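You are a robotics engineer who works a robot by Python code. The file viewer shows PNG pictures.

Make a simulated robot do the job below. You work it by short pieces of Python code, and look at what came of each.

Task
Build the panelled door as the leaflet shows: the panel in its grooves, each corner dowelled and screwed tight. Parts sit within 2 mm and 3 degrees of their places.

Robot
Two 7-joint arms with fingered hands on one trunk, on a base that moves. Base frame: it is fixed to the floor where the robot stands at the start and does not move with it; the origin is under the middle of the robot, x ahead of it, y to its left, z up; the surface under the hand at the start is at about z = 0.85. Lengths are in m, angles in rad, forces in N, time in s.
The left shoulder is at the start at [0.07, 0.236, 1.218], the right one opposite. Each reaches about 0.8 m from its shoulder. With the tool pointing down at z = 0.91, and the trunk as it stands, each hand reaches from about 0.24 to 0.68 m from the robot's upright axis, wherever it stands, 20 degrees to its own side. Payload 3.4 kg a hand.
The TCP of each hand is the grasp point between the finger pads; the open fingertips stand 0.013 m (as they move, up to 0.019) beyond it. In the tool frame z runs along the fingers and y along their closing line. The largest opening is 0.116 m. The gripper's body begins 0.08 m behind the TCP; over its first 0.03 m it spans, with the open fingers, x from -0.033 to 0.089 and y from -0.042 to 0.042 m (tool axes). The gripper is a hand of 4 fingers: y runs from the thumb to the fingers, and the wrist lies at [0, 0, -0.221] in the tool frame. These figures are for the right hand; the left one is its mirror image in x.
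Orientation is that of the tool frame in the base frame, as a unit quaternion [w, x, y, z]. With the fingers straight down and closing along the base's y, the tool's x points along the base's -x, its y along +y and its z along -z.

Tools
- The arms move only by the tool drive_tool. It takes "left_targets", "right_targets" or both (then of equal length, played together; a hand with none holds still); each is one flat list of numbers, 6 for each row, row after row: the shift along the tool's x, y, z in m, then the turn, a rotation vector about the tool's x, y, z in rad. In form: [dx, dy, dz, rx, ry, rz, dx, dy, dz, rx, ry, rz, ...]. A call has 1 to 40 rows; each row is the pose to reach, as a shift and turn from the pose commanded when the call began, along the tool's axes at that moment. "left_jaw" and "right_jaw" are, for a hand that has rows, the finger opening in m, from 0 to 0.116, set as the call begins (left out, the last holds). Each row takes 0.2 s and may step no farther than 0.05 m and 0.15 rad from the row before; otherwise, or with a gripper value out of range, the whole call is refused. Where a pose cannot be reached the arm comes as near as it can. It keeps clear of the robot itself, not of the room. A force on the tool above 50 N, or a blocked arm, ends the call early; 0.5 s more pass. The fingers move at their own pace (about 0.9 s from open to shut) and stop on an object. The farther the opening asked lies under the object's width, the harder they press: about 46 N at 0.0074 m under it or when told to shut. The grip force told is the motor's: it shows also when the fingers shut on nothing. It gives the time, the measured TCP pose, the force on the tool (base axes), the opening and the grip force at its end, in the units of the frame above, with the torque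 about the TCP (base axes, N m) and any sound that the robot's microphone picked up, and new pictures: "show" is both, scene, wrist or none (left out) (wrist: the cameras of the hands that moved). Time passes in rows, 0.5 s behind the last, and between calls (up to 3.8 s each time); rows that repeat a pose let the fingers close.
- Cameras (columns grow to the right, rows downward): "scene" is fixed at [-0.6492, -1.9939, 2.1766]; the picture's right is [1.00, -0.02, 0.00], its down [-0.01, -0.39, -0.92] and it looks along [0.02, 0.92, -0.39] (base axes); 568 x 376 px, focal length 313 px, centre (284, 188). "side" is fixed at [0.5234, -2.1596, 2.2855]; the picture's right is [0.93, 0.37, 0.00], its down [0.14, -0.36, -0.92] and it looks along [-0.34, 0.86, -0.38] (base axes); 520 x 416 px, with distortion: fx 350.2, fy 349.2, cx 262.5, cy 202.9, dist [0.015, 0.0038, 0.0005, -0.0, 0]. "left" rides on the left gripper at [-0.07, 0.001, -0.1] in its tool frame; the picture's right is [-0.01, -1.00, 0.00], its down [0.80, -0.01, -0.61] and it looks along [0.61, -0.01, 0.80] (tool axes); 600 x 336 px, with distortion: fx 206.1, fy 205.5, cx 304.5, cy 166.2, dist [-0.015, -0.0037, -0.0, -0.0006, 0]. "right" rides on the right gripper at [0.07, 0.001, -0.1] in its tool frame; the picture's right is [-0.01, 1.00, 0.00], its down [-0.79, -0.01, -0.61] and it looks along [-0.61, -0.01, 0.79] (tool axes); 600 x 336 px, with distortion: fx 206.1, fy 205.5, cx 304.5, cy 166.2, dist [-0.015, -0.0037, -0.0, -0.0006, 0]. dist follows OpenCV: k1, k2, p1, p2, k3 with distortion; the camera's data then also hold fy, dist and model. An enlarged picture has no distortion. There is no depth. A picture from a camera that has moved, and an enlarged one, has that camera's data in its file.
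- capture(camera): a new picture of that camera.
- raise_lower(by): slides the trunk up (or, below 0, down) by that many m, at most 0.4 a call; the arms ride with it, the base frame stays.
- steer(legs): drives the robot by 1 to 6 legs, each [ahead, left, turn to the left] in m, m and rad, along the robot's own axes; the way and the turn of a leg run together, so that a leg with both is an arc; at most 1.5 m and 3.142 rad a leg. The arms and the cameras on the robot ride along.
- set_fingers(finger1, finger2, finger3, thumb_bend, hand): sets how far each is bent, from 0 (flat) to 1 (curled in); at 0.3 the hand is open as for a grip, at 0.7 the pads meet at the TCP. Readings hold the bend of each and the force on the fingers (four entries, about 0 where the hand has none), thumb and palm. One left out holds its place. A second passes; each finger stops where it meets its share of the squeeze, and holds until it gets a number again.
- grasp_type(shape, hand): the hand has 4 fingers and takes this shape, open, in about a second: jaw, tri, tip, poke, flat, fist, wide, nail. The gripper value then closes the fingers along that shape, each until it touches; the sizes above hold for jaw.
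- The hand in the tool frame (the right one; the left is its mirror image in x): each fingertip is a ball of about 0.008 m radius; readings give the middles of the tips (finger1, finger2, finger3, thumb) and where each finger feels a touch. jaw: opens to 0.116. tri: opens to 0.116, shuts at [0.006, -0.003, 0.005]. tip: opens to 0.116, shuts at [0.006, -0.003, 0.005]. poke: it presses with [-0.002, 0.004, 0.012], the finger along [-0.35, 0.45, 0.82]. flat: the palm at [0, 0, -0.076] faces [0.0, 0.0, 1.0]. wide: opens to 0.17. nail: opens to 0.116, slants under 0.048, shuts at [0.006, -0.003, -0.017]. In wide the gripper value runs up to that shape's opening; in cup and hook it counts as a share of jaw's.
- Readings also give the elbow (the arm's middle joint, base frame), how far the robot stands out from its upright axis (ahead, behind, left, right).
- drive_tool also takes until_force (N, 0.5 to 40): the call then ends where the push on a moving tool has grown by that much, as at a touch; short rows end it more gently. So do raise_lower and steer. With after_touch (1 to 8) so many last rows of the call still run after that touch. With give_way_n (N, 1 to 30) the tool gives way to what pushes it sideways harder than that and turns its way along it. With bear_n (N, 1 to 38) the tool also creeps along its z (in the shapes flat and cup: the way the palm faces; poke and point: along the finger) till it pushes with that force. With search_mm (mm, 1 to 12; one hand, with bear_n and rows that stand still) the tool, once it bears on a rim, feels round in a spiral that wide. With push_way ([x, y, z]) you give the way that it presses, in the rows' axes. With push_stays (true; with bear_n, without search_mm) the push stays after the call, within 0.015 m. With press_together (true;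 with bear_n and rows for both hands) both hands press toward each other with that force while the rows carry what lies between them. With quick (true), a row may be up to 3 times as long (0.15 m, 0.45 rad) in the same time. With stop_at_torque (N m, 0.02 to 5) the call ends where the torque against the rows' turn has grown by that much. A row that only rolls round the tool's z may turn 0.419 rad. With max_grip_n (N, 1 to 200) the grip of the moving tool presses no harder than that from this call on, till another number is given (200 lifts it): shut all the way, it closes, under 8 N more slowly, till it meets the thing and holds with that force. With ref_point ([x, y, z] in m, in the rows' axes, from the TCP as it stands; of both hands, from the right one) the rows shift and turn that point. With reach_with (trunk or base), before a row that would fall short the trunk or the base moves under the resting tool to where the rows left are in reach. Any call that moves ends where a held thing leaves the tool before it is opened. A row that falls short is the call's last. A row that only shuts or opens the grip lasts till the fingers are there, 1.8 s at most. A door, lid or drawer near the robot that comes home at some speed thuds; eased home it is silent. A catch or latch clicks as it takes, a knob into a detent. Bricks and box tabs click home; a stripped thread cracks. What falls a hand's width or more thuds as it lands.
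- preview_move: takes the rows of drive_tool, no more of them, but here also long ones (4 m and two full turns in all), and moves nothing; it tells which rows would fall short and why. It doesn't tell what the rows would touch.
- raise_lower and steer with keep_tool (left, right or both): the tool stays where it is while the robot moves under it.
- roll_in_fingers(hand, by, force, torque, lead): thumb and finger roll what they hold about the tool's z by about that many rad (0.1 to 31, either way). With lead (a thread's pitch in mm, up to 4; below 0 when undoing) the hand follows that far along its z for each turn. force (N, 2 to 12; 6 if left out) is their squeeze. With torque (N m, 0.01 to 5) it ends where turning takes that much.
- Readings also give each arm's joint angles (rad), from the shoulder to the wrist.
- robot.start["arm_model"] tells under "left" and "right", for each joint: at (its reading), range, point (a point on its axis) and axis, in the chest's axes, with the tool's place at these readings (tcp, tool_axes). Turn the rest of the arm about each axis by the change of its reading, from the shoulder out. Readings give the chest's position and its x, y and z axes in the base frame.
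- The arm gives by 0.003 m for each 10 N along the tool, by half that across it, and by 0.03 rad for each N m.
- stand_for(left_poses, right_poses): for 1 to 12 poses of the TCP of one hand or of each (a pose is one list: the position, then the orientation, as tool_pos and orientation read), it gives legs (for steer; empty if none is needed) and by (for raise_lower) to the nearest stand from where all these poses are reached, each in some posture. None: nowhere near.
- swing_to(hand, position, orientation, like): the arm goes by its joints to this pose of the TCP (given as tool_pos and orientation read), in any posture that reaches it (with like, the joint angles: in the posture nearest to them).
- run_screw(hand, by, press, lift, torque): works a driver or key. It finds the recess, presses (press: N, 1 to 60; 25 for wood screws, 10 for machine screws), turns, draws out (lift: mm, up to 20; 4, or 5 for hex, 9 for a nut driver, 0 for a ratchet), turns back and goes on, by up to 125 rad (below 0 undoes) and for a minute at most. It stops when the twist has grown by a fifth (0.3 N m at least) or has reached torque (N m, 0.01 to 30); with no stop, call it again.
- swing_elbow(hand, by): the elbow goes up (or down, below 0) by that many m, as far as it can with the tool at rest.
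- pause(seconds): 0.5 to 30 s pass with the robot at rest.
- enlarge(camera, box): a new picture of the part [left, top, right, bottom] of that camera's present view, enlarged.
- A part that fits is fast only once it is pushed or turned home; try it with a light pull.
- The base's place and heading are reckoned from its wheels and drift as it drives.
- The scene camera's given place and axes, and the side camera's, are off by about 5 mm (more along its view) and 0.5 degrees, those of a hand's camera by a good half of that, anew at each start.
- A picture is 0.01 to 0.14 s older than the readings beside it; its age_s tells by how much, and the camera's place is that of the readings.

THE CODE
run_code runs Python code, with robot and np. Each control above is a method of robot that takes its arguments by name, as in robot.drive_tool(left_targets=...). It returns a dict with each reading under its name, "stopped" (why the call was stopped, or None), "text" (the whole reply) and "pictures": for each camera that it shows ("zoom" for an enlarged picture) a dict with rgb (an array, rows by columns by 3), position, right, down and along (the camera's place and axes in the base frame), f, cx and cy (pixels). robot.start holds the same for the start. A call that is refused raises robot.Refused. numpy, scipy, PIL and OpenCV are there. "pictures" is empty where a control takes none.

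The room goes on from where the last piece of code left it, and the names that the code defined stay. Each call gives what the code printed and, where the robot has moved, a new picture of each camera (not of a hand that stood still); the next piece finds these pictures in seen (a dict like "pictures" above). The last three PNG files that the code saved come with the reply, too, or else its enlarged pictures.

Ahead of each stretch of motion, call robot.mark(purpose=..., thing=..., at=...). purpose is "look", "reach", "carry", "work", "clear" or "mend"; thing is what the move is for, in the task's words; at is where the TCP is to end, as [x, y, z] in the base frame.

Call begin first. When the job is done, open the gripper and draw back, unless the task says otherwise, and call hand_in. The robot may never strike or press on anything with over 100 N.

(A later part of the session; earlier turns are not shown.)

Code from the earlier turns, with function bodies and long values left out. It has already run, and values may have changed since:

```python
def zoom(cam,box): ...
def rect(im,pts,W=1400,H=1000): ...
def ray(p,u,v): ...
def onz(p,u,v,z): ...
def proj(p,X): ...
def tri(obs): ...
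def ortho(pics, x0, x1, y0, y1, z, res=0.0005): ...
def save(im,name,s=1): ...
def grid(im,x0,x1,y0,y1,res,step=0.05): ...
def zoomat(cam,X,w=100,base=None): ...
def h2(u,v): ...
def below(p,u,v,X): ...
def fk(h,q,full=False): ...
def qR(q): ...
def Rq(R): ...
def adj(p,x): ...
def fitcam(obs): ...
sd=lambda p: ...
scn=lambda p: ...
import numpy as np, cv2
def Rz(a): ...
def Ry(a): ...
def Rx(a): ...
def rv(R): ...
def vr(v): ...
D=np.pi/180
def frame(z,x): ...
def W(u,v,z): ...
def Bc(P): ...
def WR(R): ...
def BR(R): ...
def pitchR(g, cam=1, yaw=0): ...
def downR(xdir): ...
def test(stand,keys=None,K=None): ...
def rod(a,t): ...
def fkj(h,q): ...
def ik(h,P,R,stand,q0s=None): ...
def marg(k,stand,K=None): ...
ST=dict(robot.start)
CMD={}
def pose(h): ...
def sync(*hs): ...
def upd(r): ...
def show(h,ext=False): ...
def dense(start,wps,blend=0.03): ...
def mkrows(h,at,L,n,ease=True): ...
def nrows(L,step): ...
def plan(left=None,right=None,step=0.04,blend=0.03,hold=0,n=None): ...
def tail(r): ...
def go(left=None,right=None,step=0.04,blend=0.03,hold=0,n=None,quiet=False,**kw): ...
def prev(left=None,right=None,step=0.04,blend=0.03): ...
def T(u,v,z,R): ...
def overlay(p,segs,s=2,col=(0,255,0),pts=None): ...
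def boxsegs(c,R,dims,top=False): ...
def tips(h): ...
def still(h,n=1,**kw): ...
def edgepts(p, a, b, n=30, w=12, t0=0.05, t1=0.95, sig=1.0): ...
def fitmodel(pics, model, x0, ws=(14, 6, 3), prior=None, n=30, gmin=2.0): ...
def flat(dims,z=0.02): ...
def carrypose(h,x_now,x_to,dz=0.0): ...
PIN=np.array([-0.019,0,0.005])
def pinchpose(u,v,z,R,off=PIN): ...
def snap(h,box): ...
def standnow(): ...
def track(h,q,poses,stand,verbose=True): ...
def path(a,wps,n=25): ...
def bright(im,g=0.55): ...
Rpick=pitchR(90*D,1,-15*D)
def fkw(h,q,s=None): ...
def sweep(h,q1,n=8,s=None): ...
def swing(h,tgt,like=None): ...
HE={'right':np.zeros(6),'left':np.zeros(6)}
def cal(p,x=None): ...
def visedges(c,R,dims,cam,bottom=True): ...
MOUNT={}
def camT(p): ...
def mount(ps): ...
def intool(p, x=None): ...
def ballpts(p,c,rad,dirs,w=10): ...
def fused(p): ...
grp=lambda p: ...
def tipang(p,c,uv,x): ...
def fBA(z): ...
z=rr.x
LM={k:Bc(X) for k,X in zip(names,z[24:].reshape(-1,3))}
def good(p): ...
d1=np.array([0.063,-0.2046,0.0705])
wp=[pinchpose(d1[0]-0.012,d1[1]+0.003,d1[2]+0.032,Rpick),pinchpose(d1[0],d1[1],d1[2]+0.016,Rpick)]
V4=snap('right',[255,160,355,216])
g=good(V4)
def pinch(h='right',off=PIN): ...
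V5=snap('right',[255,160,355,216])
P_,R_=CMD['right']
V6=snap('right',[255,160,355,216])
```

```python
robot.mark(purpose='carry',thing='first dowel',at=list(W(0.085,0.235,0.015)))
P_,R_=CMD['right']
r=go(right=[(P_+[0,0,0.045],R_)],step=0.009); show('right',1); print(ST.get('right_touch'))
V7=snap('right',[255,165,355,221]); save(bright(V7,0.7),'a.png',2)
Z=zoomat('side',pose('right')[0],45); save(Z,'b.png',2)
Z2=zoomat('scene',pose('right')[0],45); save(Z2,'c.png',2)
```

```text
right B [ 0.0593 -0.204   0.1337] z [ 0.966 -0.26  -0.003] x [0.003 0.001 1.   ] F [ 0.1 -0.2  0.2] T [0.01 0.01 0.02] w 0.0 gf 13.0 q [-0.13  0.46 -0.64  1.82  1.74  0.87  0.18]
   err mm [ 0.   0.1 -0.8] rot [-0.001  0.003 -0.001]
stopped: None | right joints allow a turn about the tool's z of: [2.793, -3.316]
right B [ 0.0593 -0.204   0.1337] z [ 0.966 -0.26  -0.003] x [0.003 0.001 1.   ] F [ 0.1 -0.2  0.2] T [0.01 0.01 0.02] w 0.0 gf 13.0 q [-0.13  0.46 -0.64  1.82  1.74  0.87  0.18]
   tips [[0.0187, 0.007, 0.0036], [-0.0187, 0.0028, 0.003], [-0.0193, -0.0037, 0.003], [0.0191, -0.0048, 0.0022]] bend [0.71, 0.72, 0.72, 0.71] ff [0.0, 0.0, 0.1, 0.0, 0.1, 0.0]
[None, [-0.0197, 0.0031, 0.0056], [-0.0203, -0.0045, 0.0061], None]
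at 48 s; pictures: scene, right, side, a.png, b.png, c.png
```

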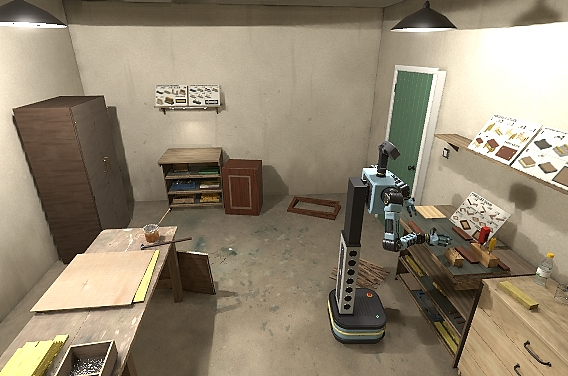

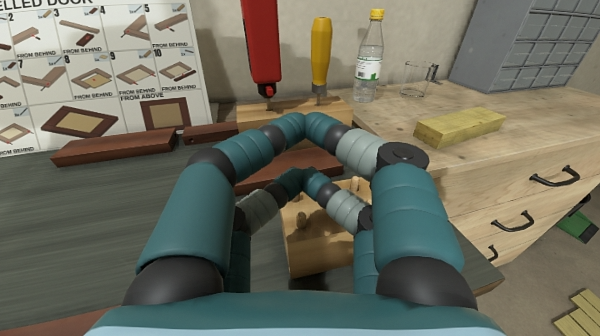

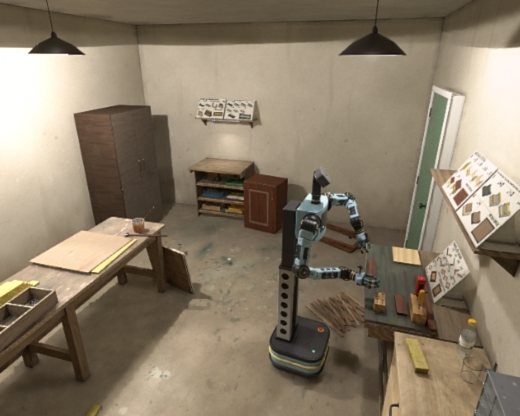

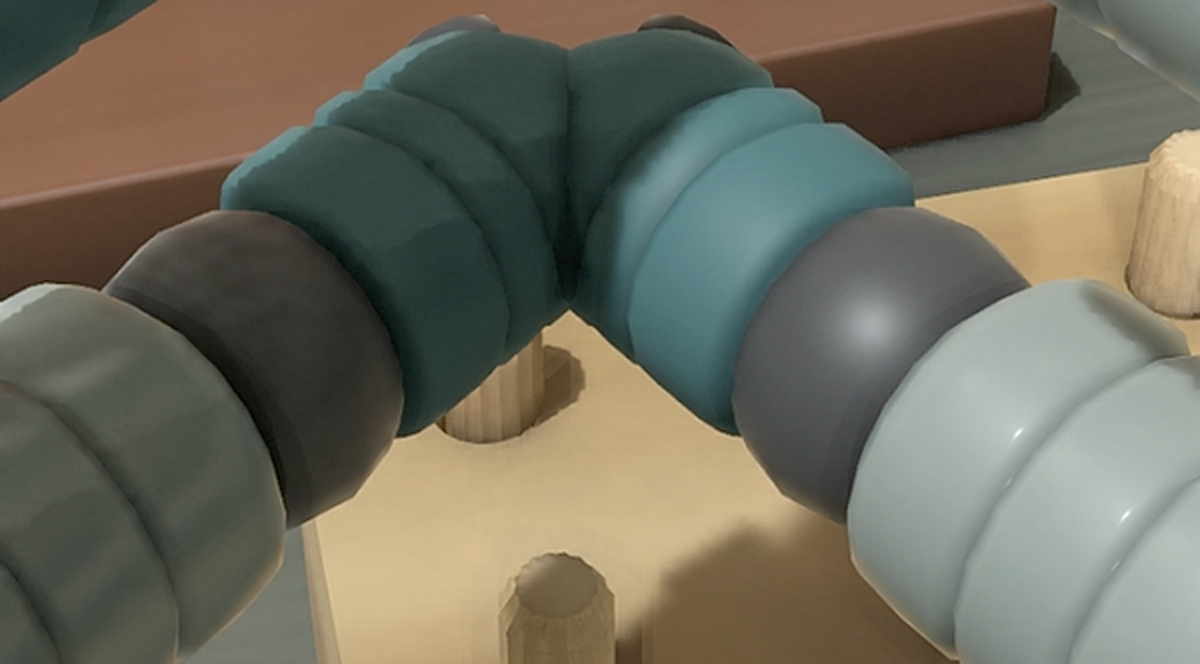

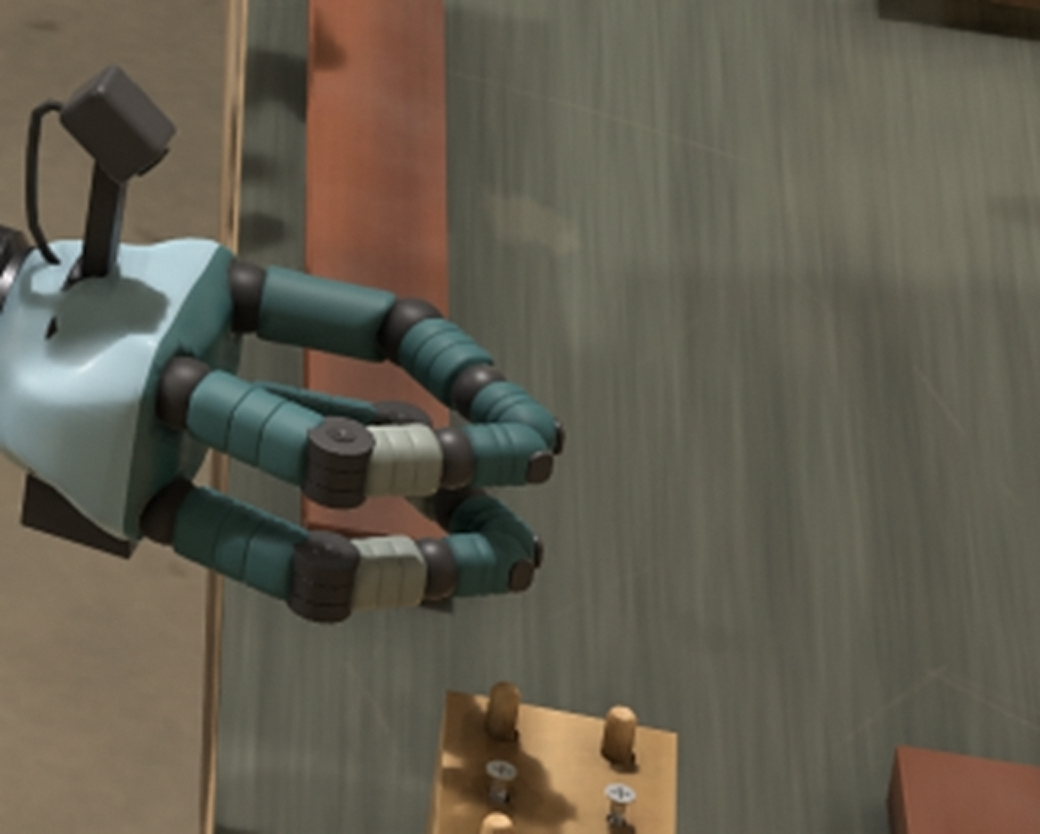

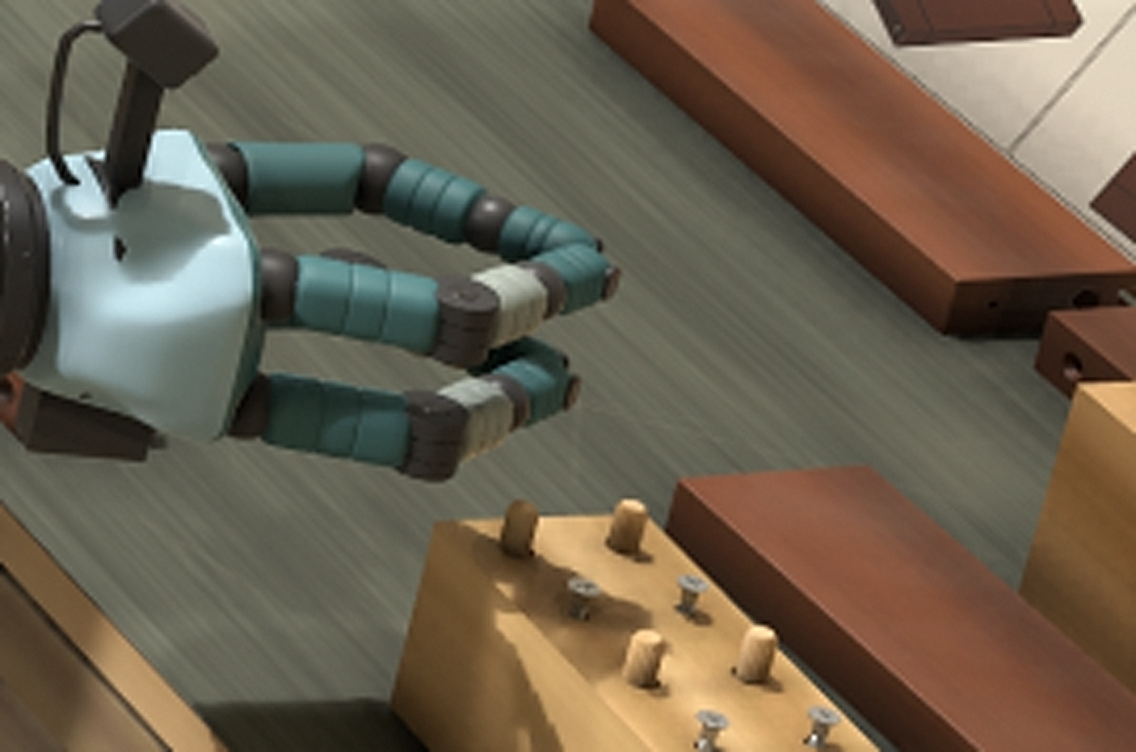

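```python
def upd(r):
    if 'time_s' in r:
        for h in('left','right'): ST.pop(h+'_touch',None)
    for k,v in r.items():
        if k!='pictures': ST[k]=v
    return r
robot.mark(purpose='mend',thing='first dowel',at=list(pinchpose(*d1,Rpick)[0]))
r=go(right=[pinchpose(d1[0]+0.001,d1[1]-0.0005,0.088,Rpick)],right_jaw=0.018,step=0.008)
r=go(right=[pinchpose(d1[0]+0.001,d1[1]-0.0005,0.0665,Rpick)],step=0.004,until_force=2.0); print('pinch',pinch(),ST['right_finger forces'],ST['right_fingertips'],ST.get('right_touch'))
V5=snap('right',[255,160,355,216]); save(overlay(good(V5),[(W(*LM['d_nl']),W(*(LM['d_nl']-[0,0,0.014])))],2,pts=tips('right')),'a.png')
```

```text
right B [ 0.0587 -0.2019  0.1065] z [ 0.965 -0.262 -0.001] x [0.002 0.001 1.   ] F [0.6 0.3 0. ] T [ 0.    0.   -0.02] w 0.0176 gf 0.2 q [-0.11  0.44 -0.67  1.71  1.65  0.87  0.29]
   err mm [-0.5  1.9 -0.5] rot [-0.001  0.002 -0.004]
stopped: None | right joints allow a turn about the tool's z of: [2.618, -3.316]
right B [ 0.058  -0.2039  0.086 ] z [ 0.966 -0.26  -0.001] x [0.002 0.001 1.   ] F [-0.7  0.3  0.7] T [-0.02 -0.01  0.  ] w 0.0176 gf 0.0 q [-0.09  0.42 -0.69  1.62  1.59  0.88  0.38]
   err mm [-1.2 -0.1  0.5] rot [-0.001  0.002 -0.001]
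stopped: None | right joints allow a turn about the tool's z of: [2.618, -3.316]
pinch [ 0.0628 -0.2052  0.067 ] [0.0, 0.7, 0.5, 0.0, 0.1, 0.0] [[0.0189, 0.0169, 0.005], [-0.0189, 0.0168, 0.0047], [-0.019, -0.0175, 0.0048], [0.0197, -0.0172, 0.0051]] [None, [-0.0262, 0.0177, 0.0019], [-0.026, -0.0161, 0.0038], None]
at 52 s; pictures: scene, right, side, a.png
```

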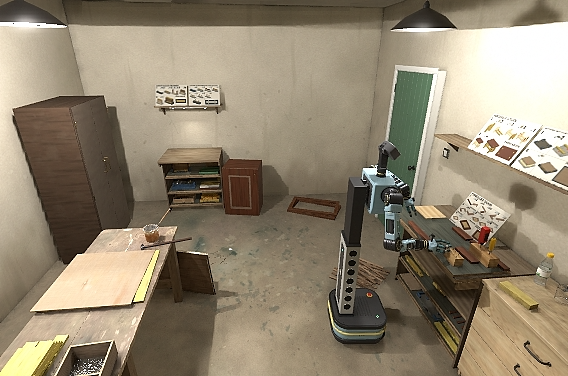

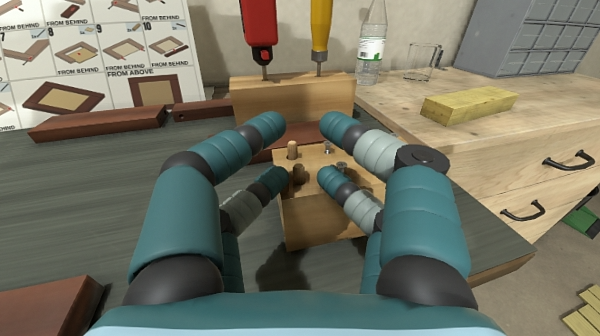

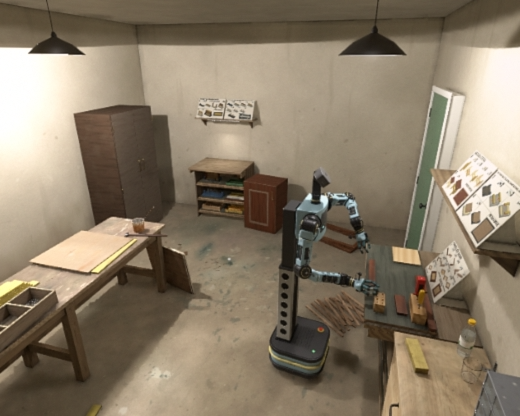

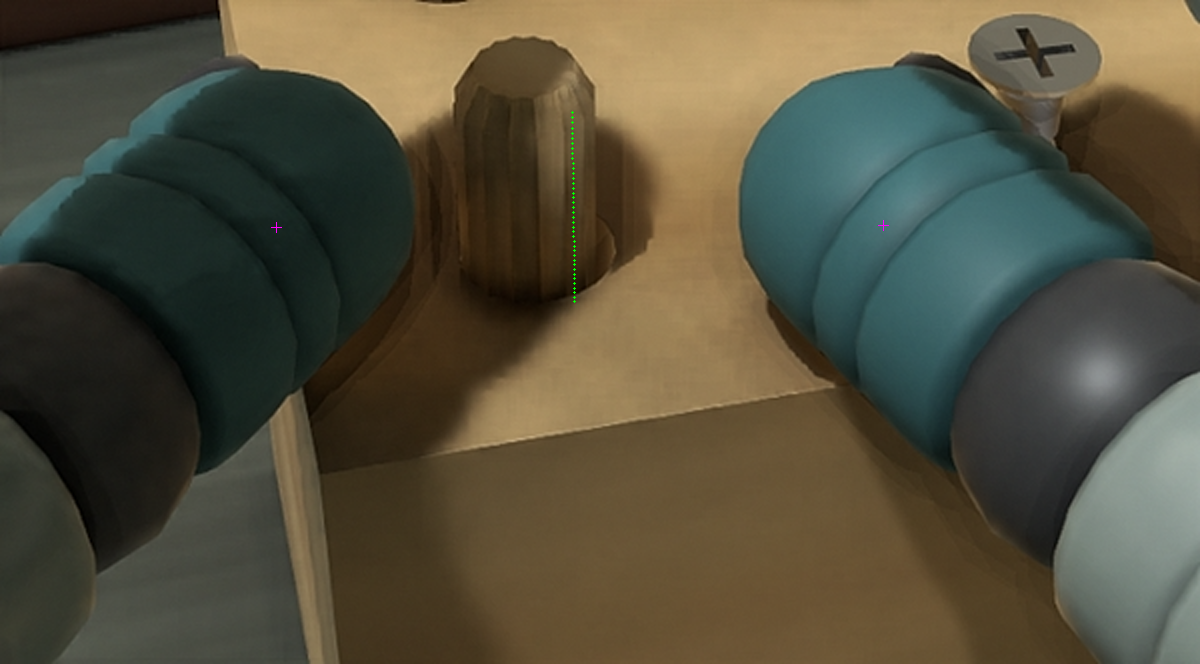

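```python
g=good(V5); print('dowel top',Bc(onz(g,*h2(524,67),0.8715+0.0751)),'screw',Bc(onz(g,*h2(1035,52),0.8715+0.070)),'nlt',Bc(onz(g,*h2(319,472),0.8715+0.0609)))
print('was',LM['d_nl'],LM['s_nl'],LM['nlt'],'pinch',pinch())
g=good(V7); print('V7 dowel top',Bc(onz(g,*h2(557,586),0.8715+0.0751)))
g=good(V6); print('V6 screw',Bc(onz(g,*h2(1081,151),0.8715+0.070)),Bc(onz(g,*h2(391,598),0.8715+0.0609)))
V8=snap('right',[215,70,415,182]); g=good(V8)
save(overlay(g,[],2,pts=[W(*LM[k]) for k in LM]),'a.png')
```

```text
dowel top [ 0.0676 -0.203   0.0751] screw [ 0.0674 -0.2343  0.07  ] nlt [ 0.0537 -0.188   0.0609]
was [ 0.063  -0.2046  0.0751] [ 0.0627 -0.2351  0.07  ] [ 0.0476 -0.19    0.0609] pinch [ 0.0628 -0.2052  0.067 ]
V7 dowel top [ 0.0671 -0.2037  0.0751]
V6 screw [ 0.0635 -0.2352  0.07  ] [ 0.0484 -0.1897  0.0609]
at 52 s; pictures: a.png
```

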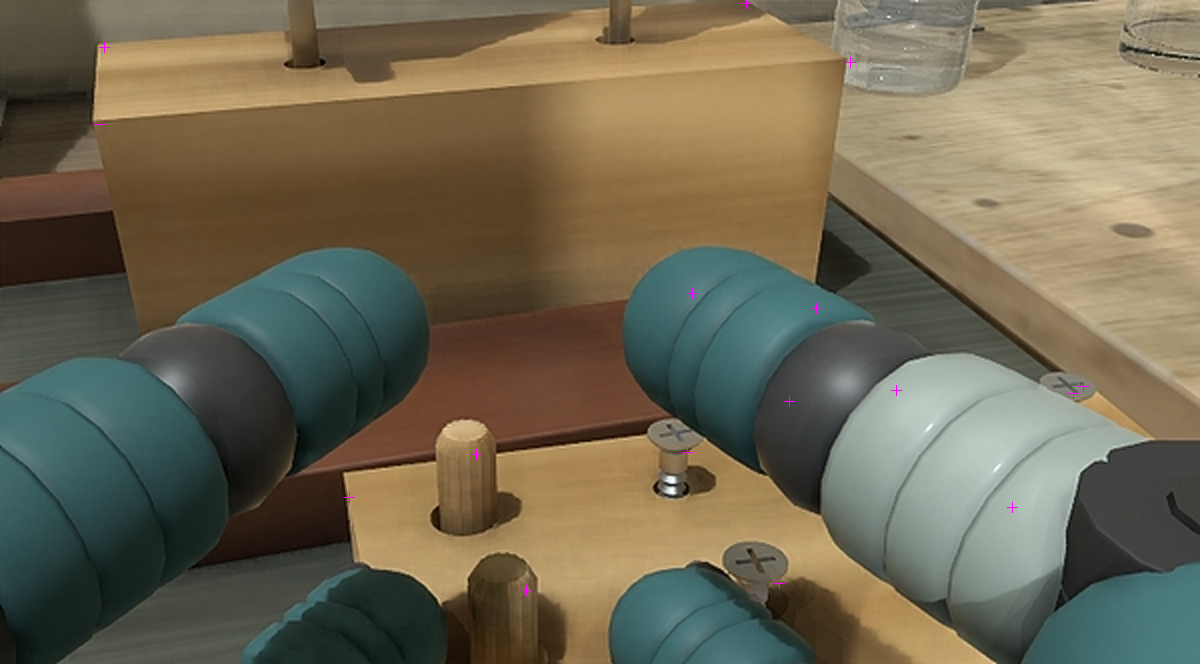

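```python
P_,R_=CMD['right']
r=go(right=[(P_+[0,0,0.05],R_)],step=0.02)
r=upd(robot.grasp_type(shape='nail',hand='right')); show('right',1); print(tail(r))
r=still('right',1,right_jaw=0.018); r=upd(robot.pause(seconds=0.5)); show('right',1)
Z=zoomat('side',pose('right')[0],45); save(Z,'b.png',2)
Z2=zoomat('scene',pose('right')[0],45); save(Z2,'c.png',2)
```

```text
right B [ 0.058  -0.2044  0.137 ] z [ 0.966 -0.26  -0.001] x [0.002 0.001 1.   ] F [ 0.3 -0.3  0.6] T [0.   0.   0.01] w 0.0176 gf 0.0 q [-0.13  0.46 -0.64  1.83  1.74  0.87  0.17]
   err mm [-1.2 -0.6  1.5] rot [-0.001  0.002 -0.001]
stopped: None | right joints allow a turn about the tool's z of: [2.793, -3.316]
right B [ 0.058  -0.2044  0.1371] z [ 0.966 -0.26  -0.001] x [0.002 0.001 1.   ] F [ 0.6 -0.9 -0.3] T [0.01 0.01 0.01] w 0.1152 gf 0.0 q [-0.13  0.46 -0.64  1.83  1.74  0.87  0.18]
   tips [[0.02, 0.0639, 0.0049], [-0.019, 0.065, 0.0051], [-0.0194, -0.0648, 0.005], [0.0187, -0.0646, 0.0047]] bend [0.31, 0.31, 0.31, 0.28] ff [0.0, 0.1, 0.1, 0.0, 0.0, 0.0]

right B [ 0.058  -0.2044  0.1371] z [ 0.966 -0.26  -0.001] x [0.002 0.001 1.   ] F [-0.1 -0.9  0.3] T [-0.02 -0.03  0.01] w 0.018 gf 0.0 q [-0.13  0.46 -0.64  1.83  1.74  0.87  0.18]
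   tips [[0.0193, 0.0162, -0.0178], [-0.0188, 0.0162, -0.0184], [-0.0191, -0.0157, -0.0186], [0.0186, -0.018, -0.0171]] bend [0.7, 0.7, 0.7, 0.48] ff [0.0, 0.0, 0.0, 0.0, 0.1, 0.1]
stopped: None | right joints allow a turn about the tool's z of: [2.793, -3.316]
right B [ 0.058  -0.2044  0.1371] z [ 0.965 -0.261 -0.001] x [ 0.001 -0.     1.   ] F [-0.  -0.5 -0.3] T [ 0.03 -0.01  0.  ] w 0.0173 gf 0.0 q [-0.13  0.46 -0.64  1.83  1.74  0.87  0.18]
   tips [[0.0192, 0.0165, -0.0164], [-0.0191, 0.0163, -0.0166], [-0.0185, -0.0161, -0.017], [0.0186, -0.018, -0.0171]] bend [0.69, 0.69, 0.7, 0.48] ff [0.0, 0.0, 0.0, 0.0, 0.0, 0.1]
at 57 s; pictures: scene, right, side, b.png, c.png
```

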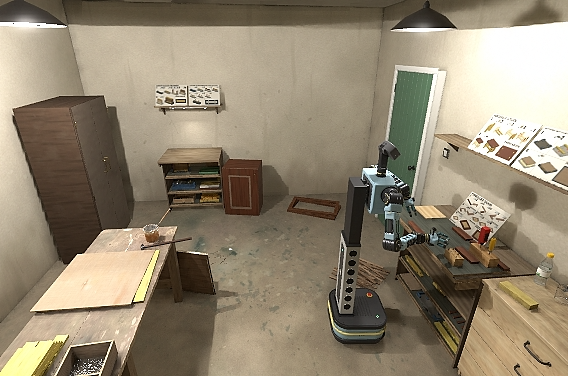

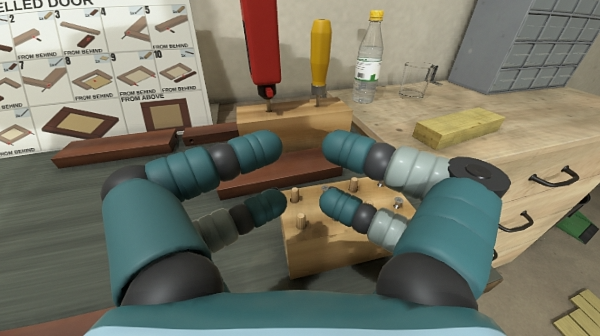

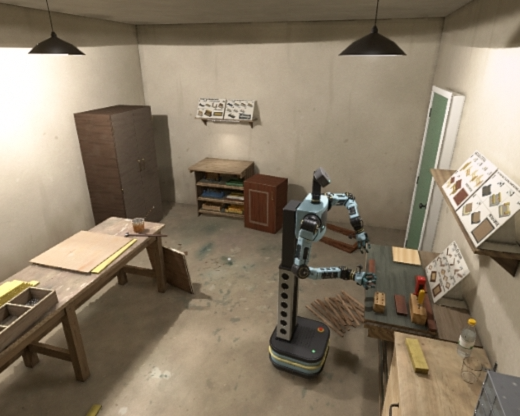

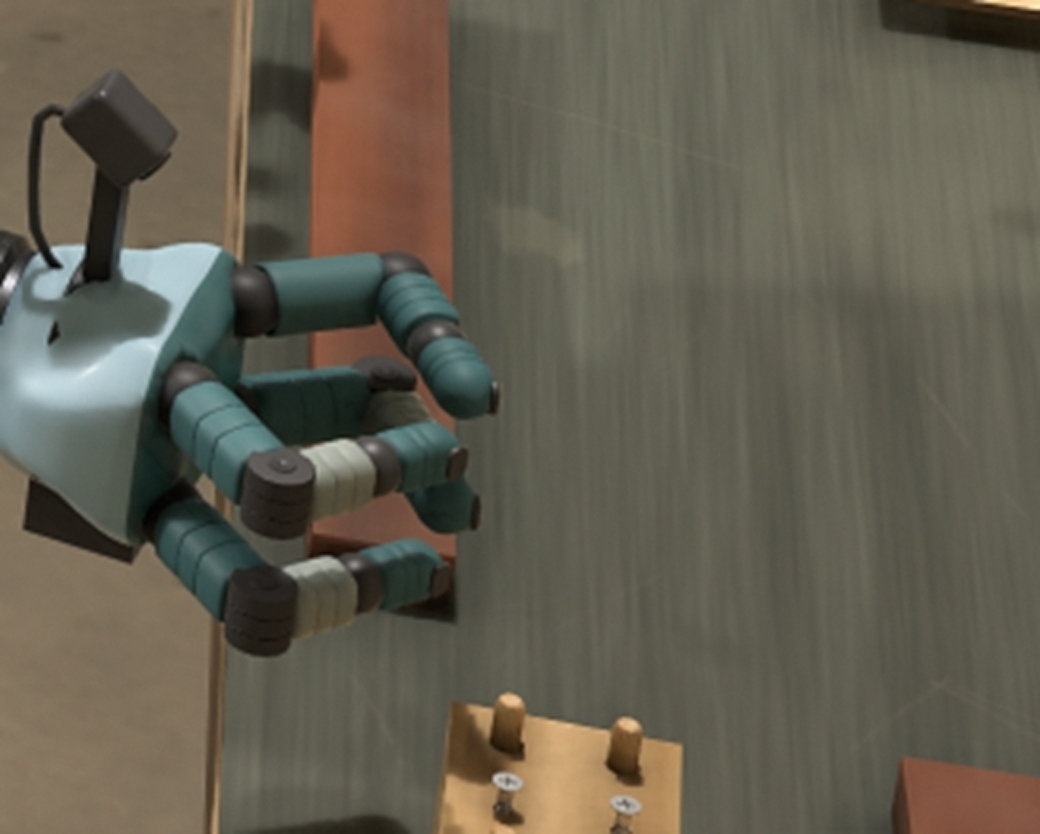

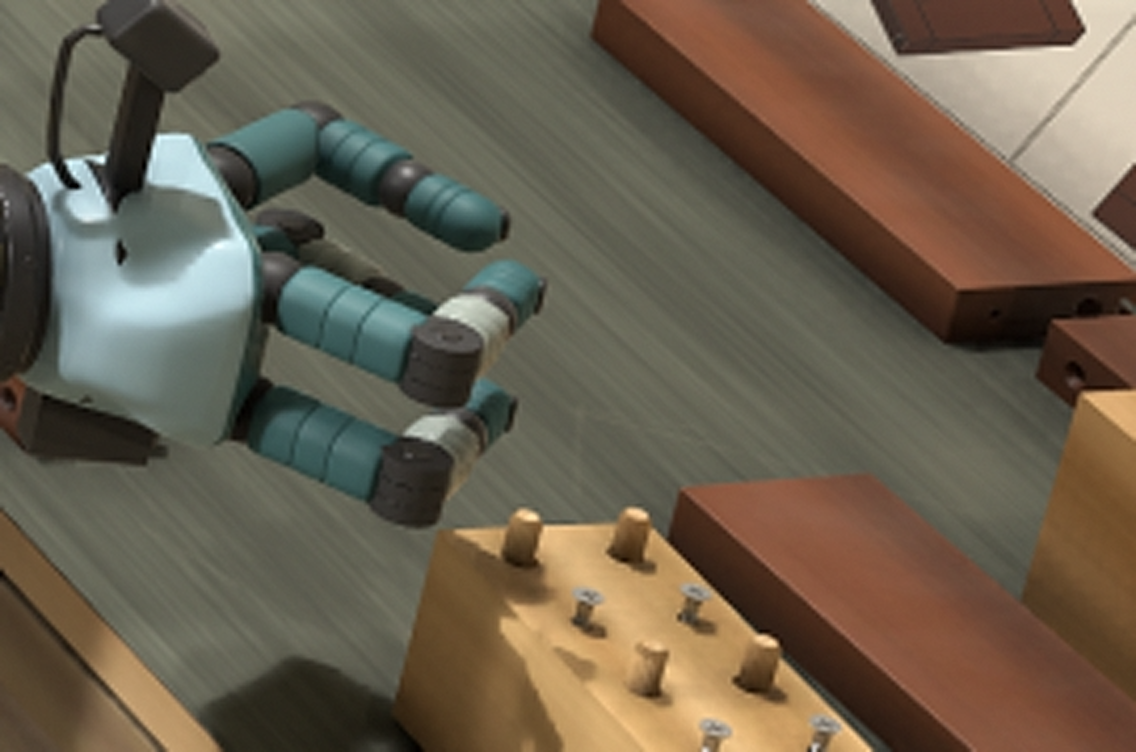

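```python
V9=snap('right',[250,170,390,248]); g=good(V9)
save(overlay(g,[],2,pts=tips('right')+[W(0.0676,-0.203,0.0751),W(0.0674,-0.2343,0.07)]),'a.png')
```

```text
at 57 s; pictures: a.png
```

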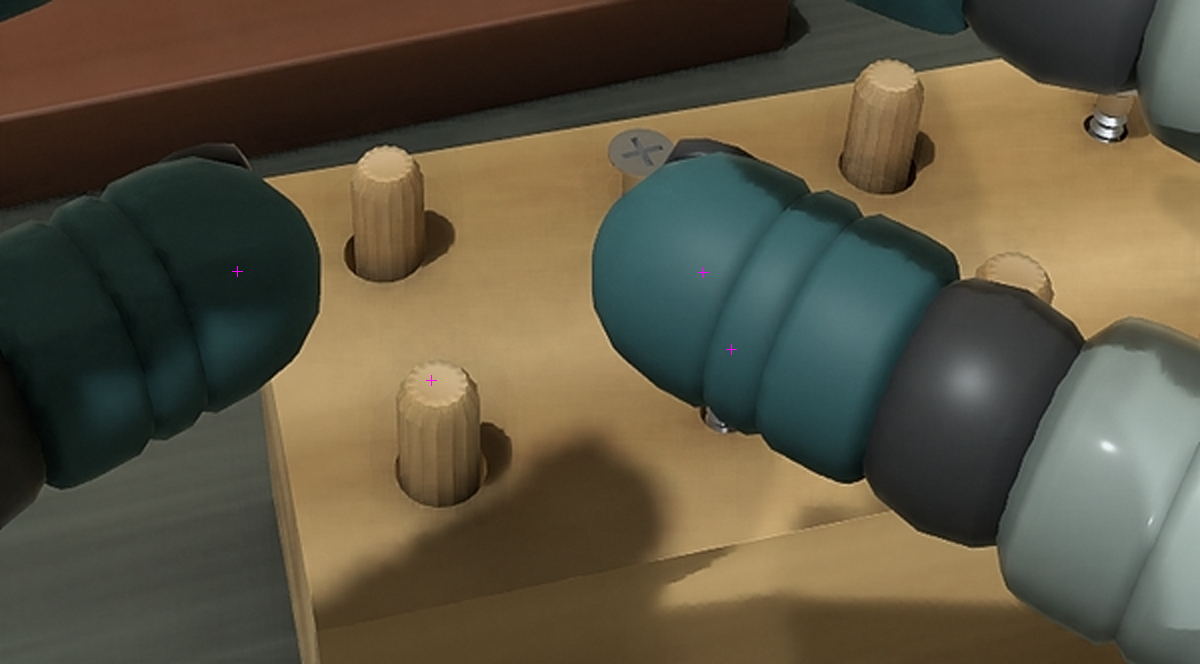

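```python
PN=np.array([-0.019,0,-0.0130]); Rpick=pitchR(90*D,1,-18*D)
d1=np.array([0.0672,-0.2033,0.0672])
robot.mark(purpose='reach',thing='first dowel',at=list(pinchpose(*d1,Rpick,PN)[0]))
r=go(right=[pinchpose(d1[0]+0.0008,d1[1],0.092,Rpick,PN),pinchpose(d1[0]+0.0008,d1[1],d1[2],Rpick,PN)],step=0.008,blend=0.005,hold=1); print('pinch',pinch(off=PN),ST['right_finger forces'],ST['right_fingertips'],ST.get('right_touch'))
V5=snap('right',[255,170,355,226]); save(overlay(good(V5),[(W(d1[0],d1[1],0.0751),W(d1[0],d1[1],0.061))],2,pts=tips('right')),'a.png')
```

```text
right B [ 0.0787 -0.2066  0.0851] z [ 0.952 -0.305  0.002] x [-0.001  0.003  1.   ] F [-0.2  0.4  0.5] T [ 0.    0.04 -0.01] w 0.0173 gf 0.0 q [-0.03  0.36 -0.68  1.54  1.61  0.9   0.36]
   err mm [-1.7  0.8 -1.1] rot [-0.003 -0.001  0.005]
stopped: None | right joints allow a turn about the tool's z of: [2.618, -3.316]
pinch [ 0.0663 -0.2027  0.0661] [0.0, 1.0, 0.0, 0.1, 0.1, 0.0] [[0.0192, 0.0165, -0.0164], [-0.0191, 0.0163, -0.0166], [-0.0185, -0.0161, -0.017], [0.0186, -0.018, -0.0171]] [None, [-0.0255, 0.0202, -0.0191], None, None]
at 60 s; pictures: scene, right, side, a.png
```

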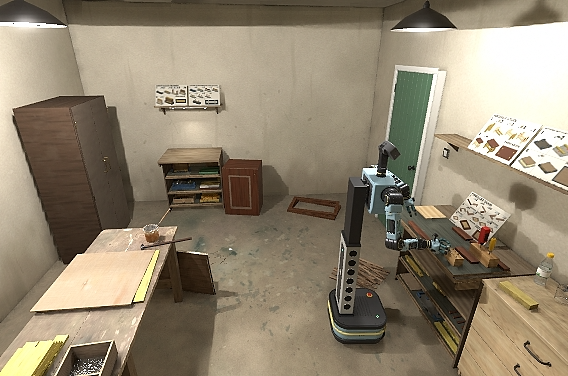

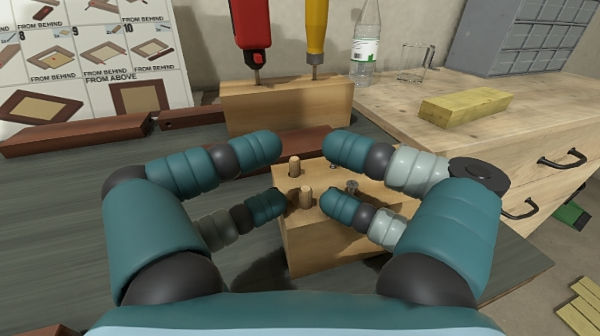

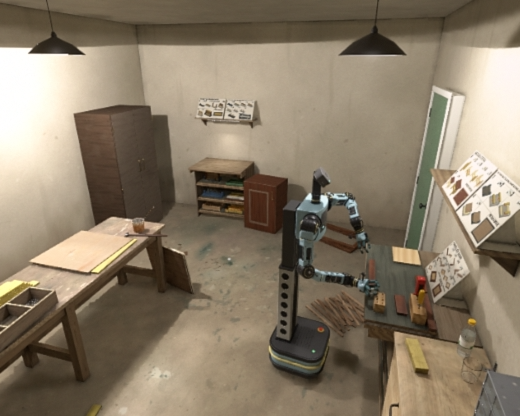

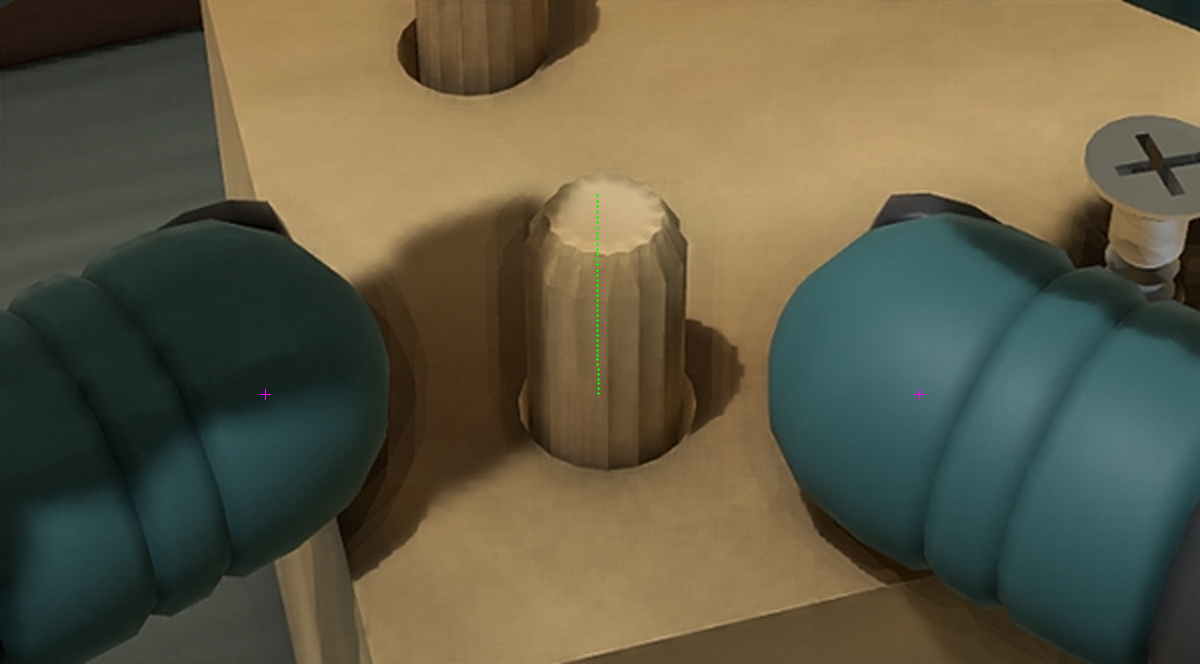

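```python
P_,R_=CMD['right']
r=go(right=[(P_+R_@[0.0006,0.0012,0],R_)],right_jaw=0.0,max_grip_n=5,hold=2); show('right',1); print(ST.get('right_touch'))
Va=snap('right',[255,170,355,226])
r=upd(robot.pause(seconds=1.5)); show('right',1); print(ST.get('right_touch'))
V6=snap('right',[255,170,355,226]); save(np.hstack([bright(Va,0.7),bright(V6,0.7)]),'a.png')
```

```text
right B [ 0.0781 -0.2068  0.0867] z [ 0.952 -0.305  0.   ] x [0.001 0.003 1.   ] F [-1.2 -0.1  0.7] T [0.01 0.07 0.02] w 0.0 gf 5.6 q [-0.03  0.36 -0.68  1.55  1.61  0.9   0.35]
   err mm [-1.9  1.6 -0.1] rot [-0.003  0.001  0.005]
stopped: None | right joints allow a turn about the tool's z of: [2.618, -3.316]
right B [ 0.0781 -0.2068  0.0867] z [ 0.952 -0.305  0.   ] x [0.001 0.003 1.   ] F [-1.2 -0.1  0.7] T [0.01 0.07 0.02] w 0.0 gf 5.6 q [-0.03  0.36 -0.68  1.55  1.61  0.9   0.35]
   tips [[0.019, 0.0069, -0.0187], [-0.019, 0.0068, -0.0164], [-0.0189, -0.0074, -0.0185], [0.0191, -0.0061, -0.018]] bend [0.76, 0.75, 0.76, 0.55] ff [0.0, 3.4, 3.1, 0.0, 0.0, 0.0]
[None, [-0.0225, 0.0045, -0.0097], [-0.0221, -0.0031, -0.0101], None]
right B [ 0.078  -0.2068  0.0868] z [ 0.952 -0.305  0.   ] x [ 0. -0.  1.] F [-1.  -0.4 -0.3] T [ 0.02 -0.    0.04] w 0.0 gf 5.0 q [-0.03  0.36 -0.68  1.55  1.61  0.9   0.35]
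   tips [[0.019, 0.0069, -0.0187], [-0.019, 0.0068, -0.0164], [-0.0183, -0.0073, -0.0173], [0.0191, -0.0061, -0.018]] bend [0.76, 0.75, 0.76, 0.55] ff [0.0, 4.2, 4.1, 0.0, 0.0, 0.0]
[None, [-0.0223, 0.0038, -0.0097], [-0.0223, -0.0031, -0.0102], None]
at 62 s; pictures: scene, right, side, a.png
```

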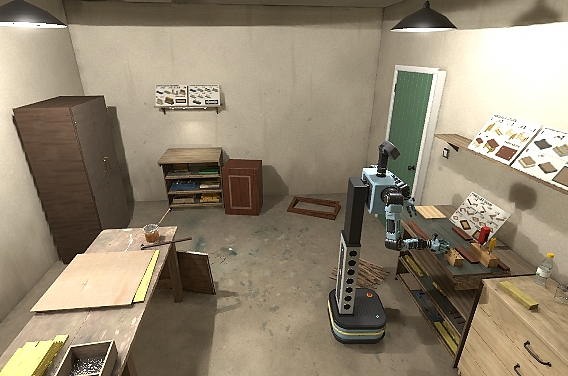

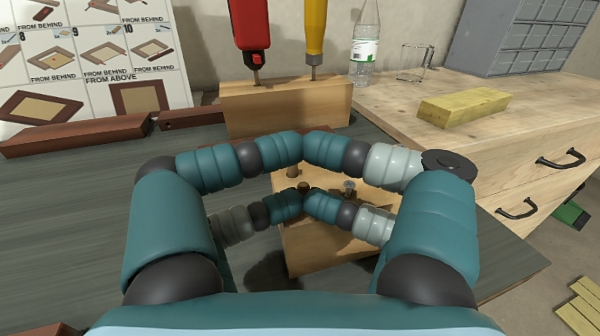

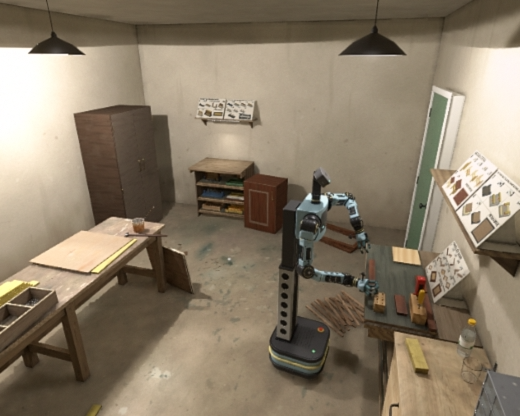

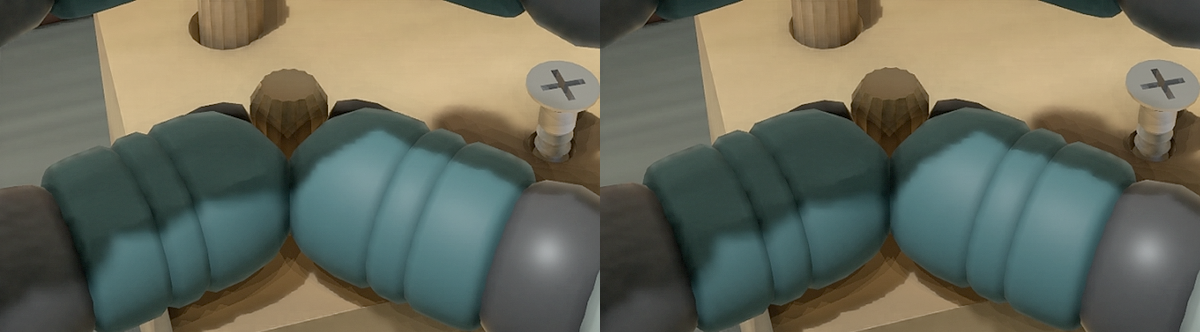

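```python
def onplane(p,u,v,n,d):
    o,r_=ray(p,u,v); return o+r_*(d-o@n)/(r_@n)
print('top in tool',onplane(intool(V6),289,85,np.array([1,0,0]),0.0751-0.0868),'before',onplane(intool(V5),*h2(607,215),np.array([1,0,0]),0.0751-0.0851))
robot.mark(purpose='carry',thing='first dowel',at=list(W(0.085,0.235,0.0)))
P_,R_=CMD['right']
r=go(right=[(P_+[0,0,0.032],R_)],step=0.006); show('right',1); print(ST.get('right_touch'))
V7=snap('right',[255,175,355,231]); save(bright(V7,0.7),'a.png',2)
Z=zoomat('side',pose('right')[0],45); Z2=zoomat('scene',pose('right')[0],45); save(np.hstack([Z['rgb'][20:396],Z2['rgb']]),'b.png')
```

```text
top in tool [-0.0117  0.0003 -0.0093] before [-0.01    0.0017 -0.0143]
right B [ 0.0781 -0.2064  0.1179] z [ 0.952 -0.305  0.   ] x [ 0. -0.  1.] F [-0.3  0.1  0.3] T [ 0.    0.03 -0.01] w 0.0 gf 5.3 q [-0.07  0.38 -0.63  1.69  1.69  0.87  0.22]
   err mm [-1.9  2.1 -0.9] rot [-0.    -0.     0.005]
stopped: None | right joints allow a turn about the tool's z of: [2.793, -3.316]
right B [ 0.0781 -0.2064  0.1179] z [ 0.952 -0.305  0.   ] x [ 0. -0.  1.] F [-0.3  0.1  0.3] T [ 0.    0.03 -0.01] w 0.0 gf 5.3 q [-0.07  0.38 -0.63  1.69  1.69  0.87  0.22]
   tips [[0.019, 0.0069, -0.0187], [-0.019, 0.0068, -0.0164], [-0.0183, -0.0073, -0.0173], [0.0191, -0.0061, -0.018]] bend [0.76, 0.75, 0.76, 0.55] ff [0.0, 3.5, 3.7, 0.1, 0.0, 0.0]
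[None, [-0.0219, 0.0042, -0.0103], [-0.0227, -0.003, -0.0098], None]
at 64 s; pictures: scene, right, side, a.png, b.png
```

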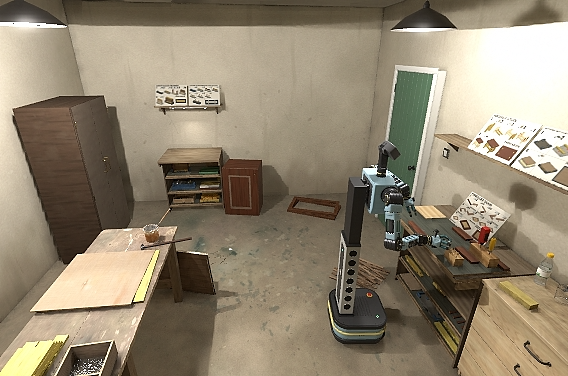

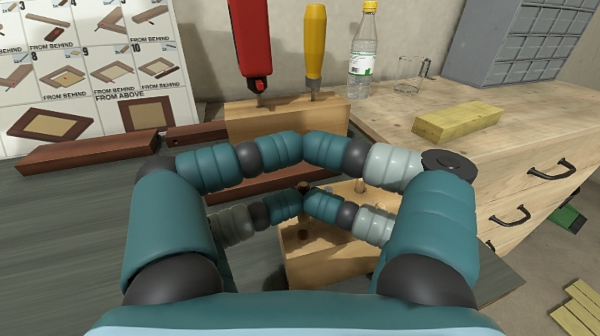

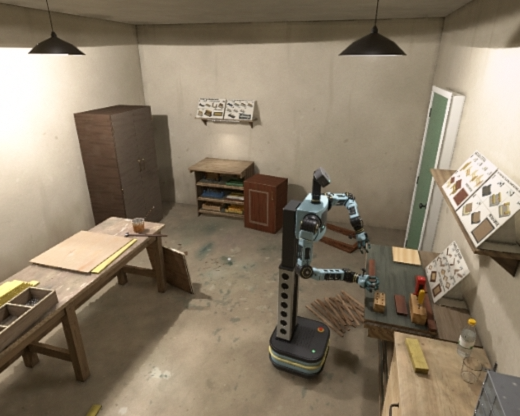

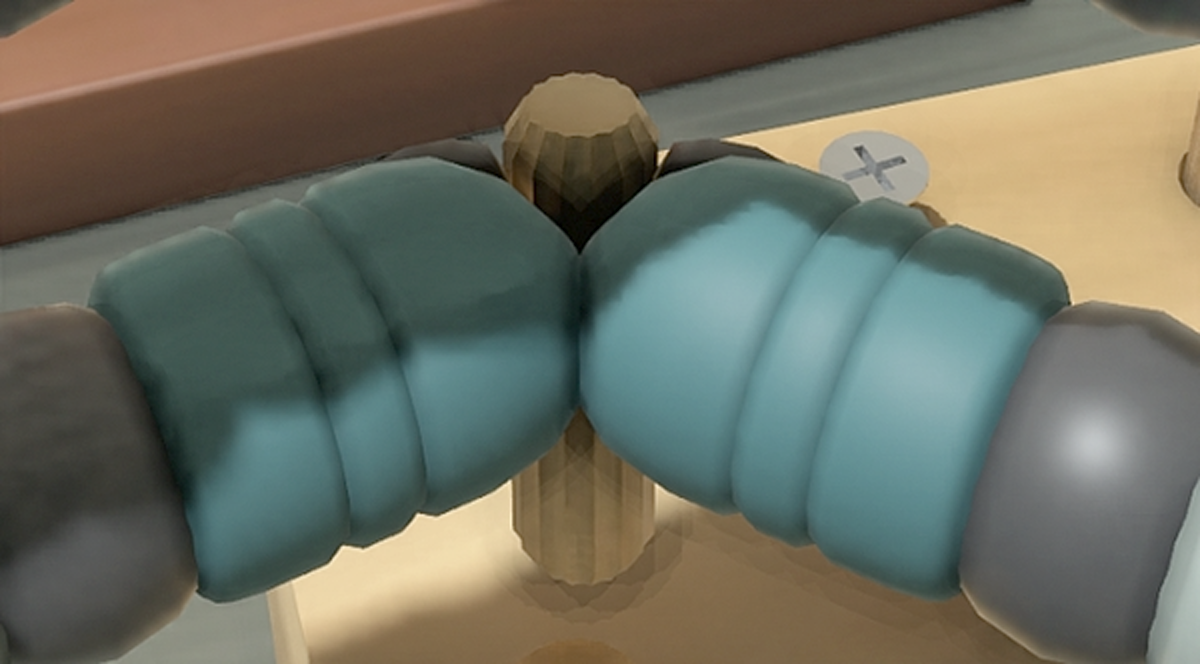

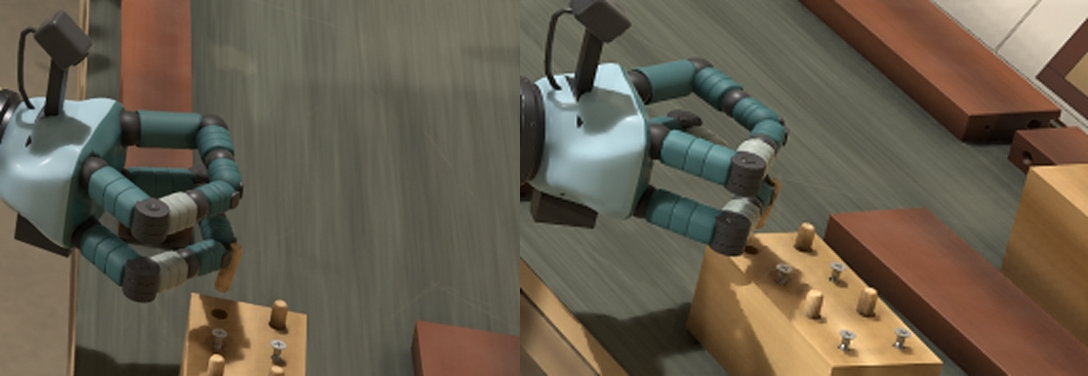

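```python
P_,R_=pose('right'); cD=P_+R_@[-0.026,0,-0.012]
Zs=zoomat('side',cD,22); Zc=zoomat('scene',cD,22)
save(overlay(sd(Zs),[],2,pts=tips('right')),'a.png'); save(overlay(scn(Zc),[],2,pts=tips('right')),'b.png'); print(Zs['f'],Zc['f'])
```

```text
5483.8 5011.4
at 64 s; pictures: a.png, b.png
```

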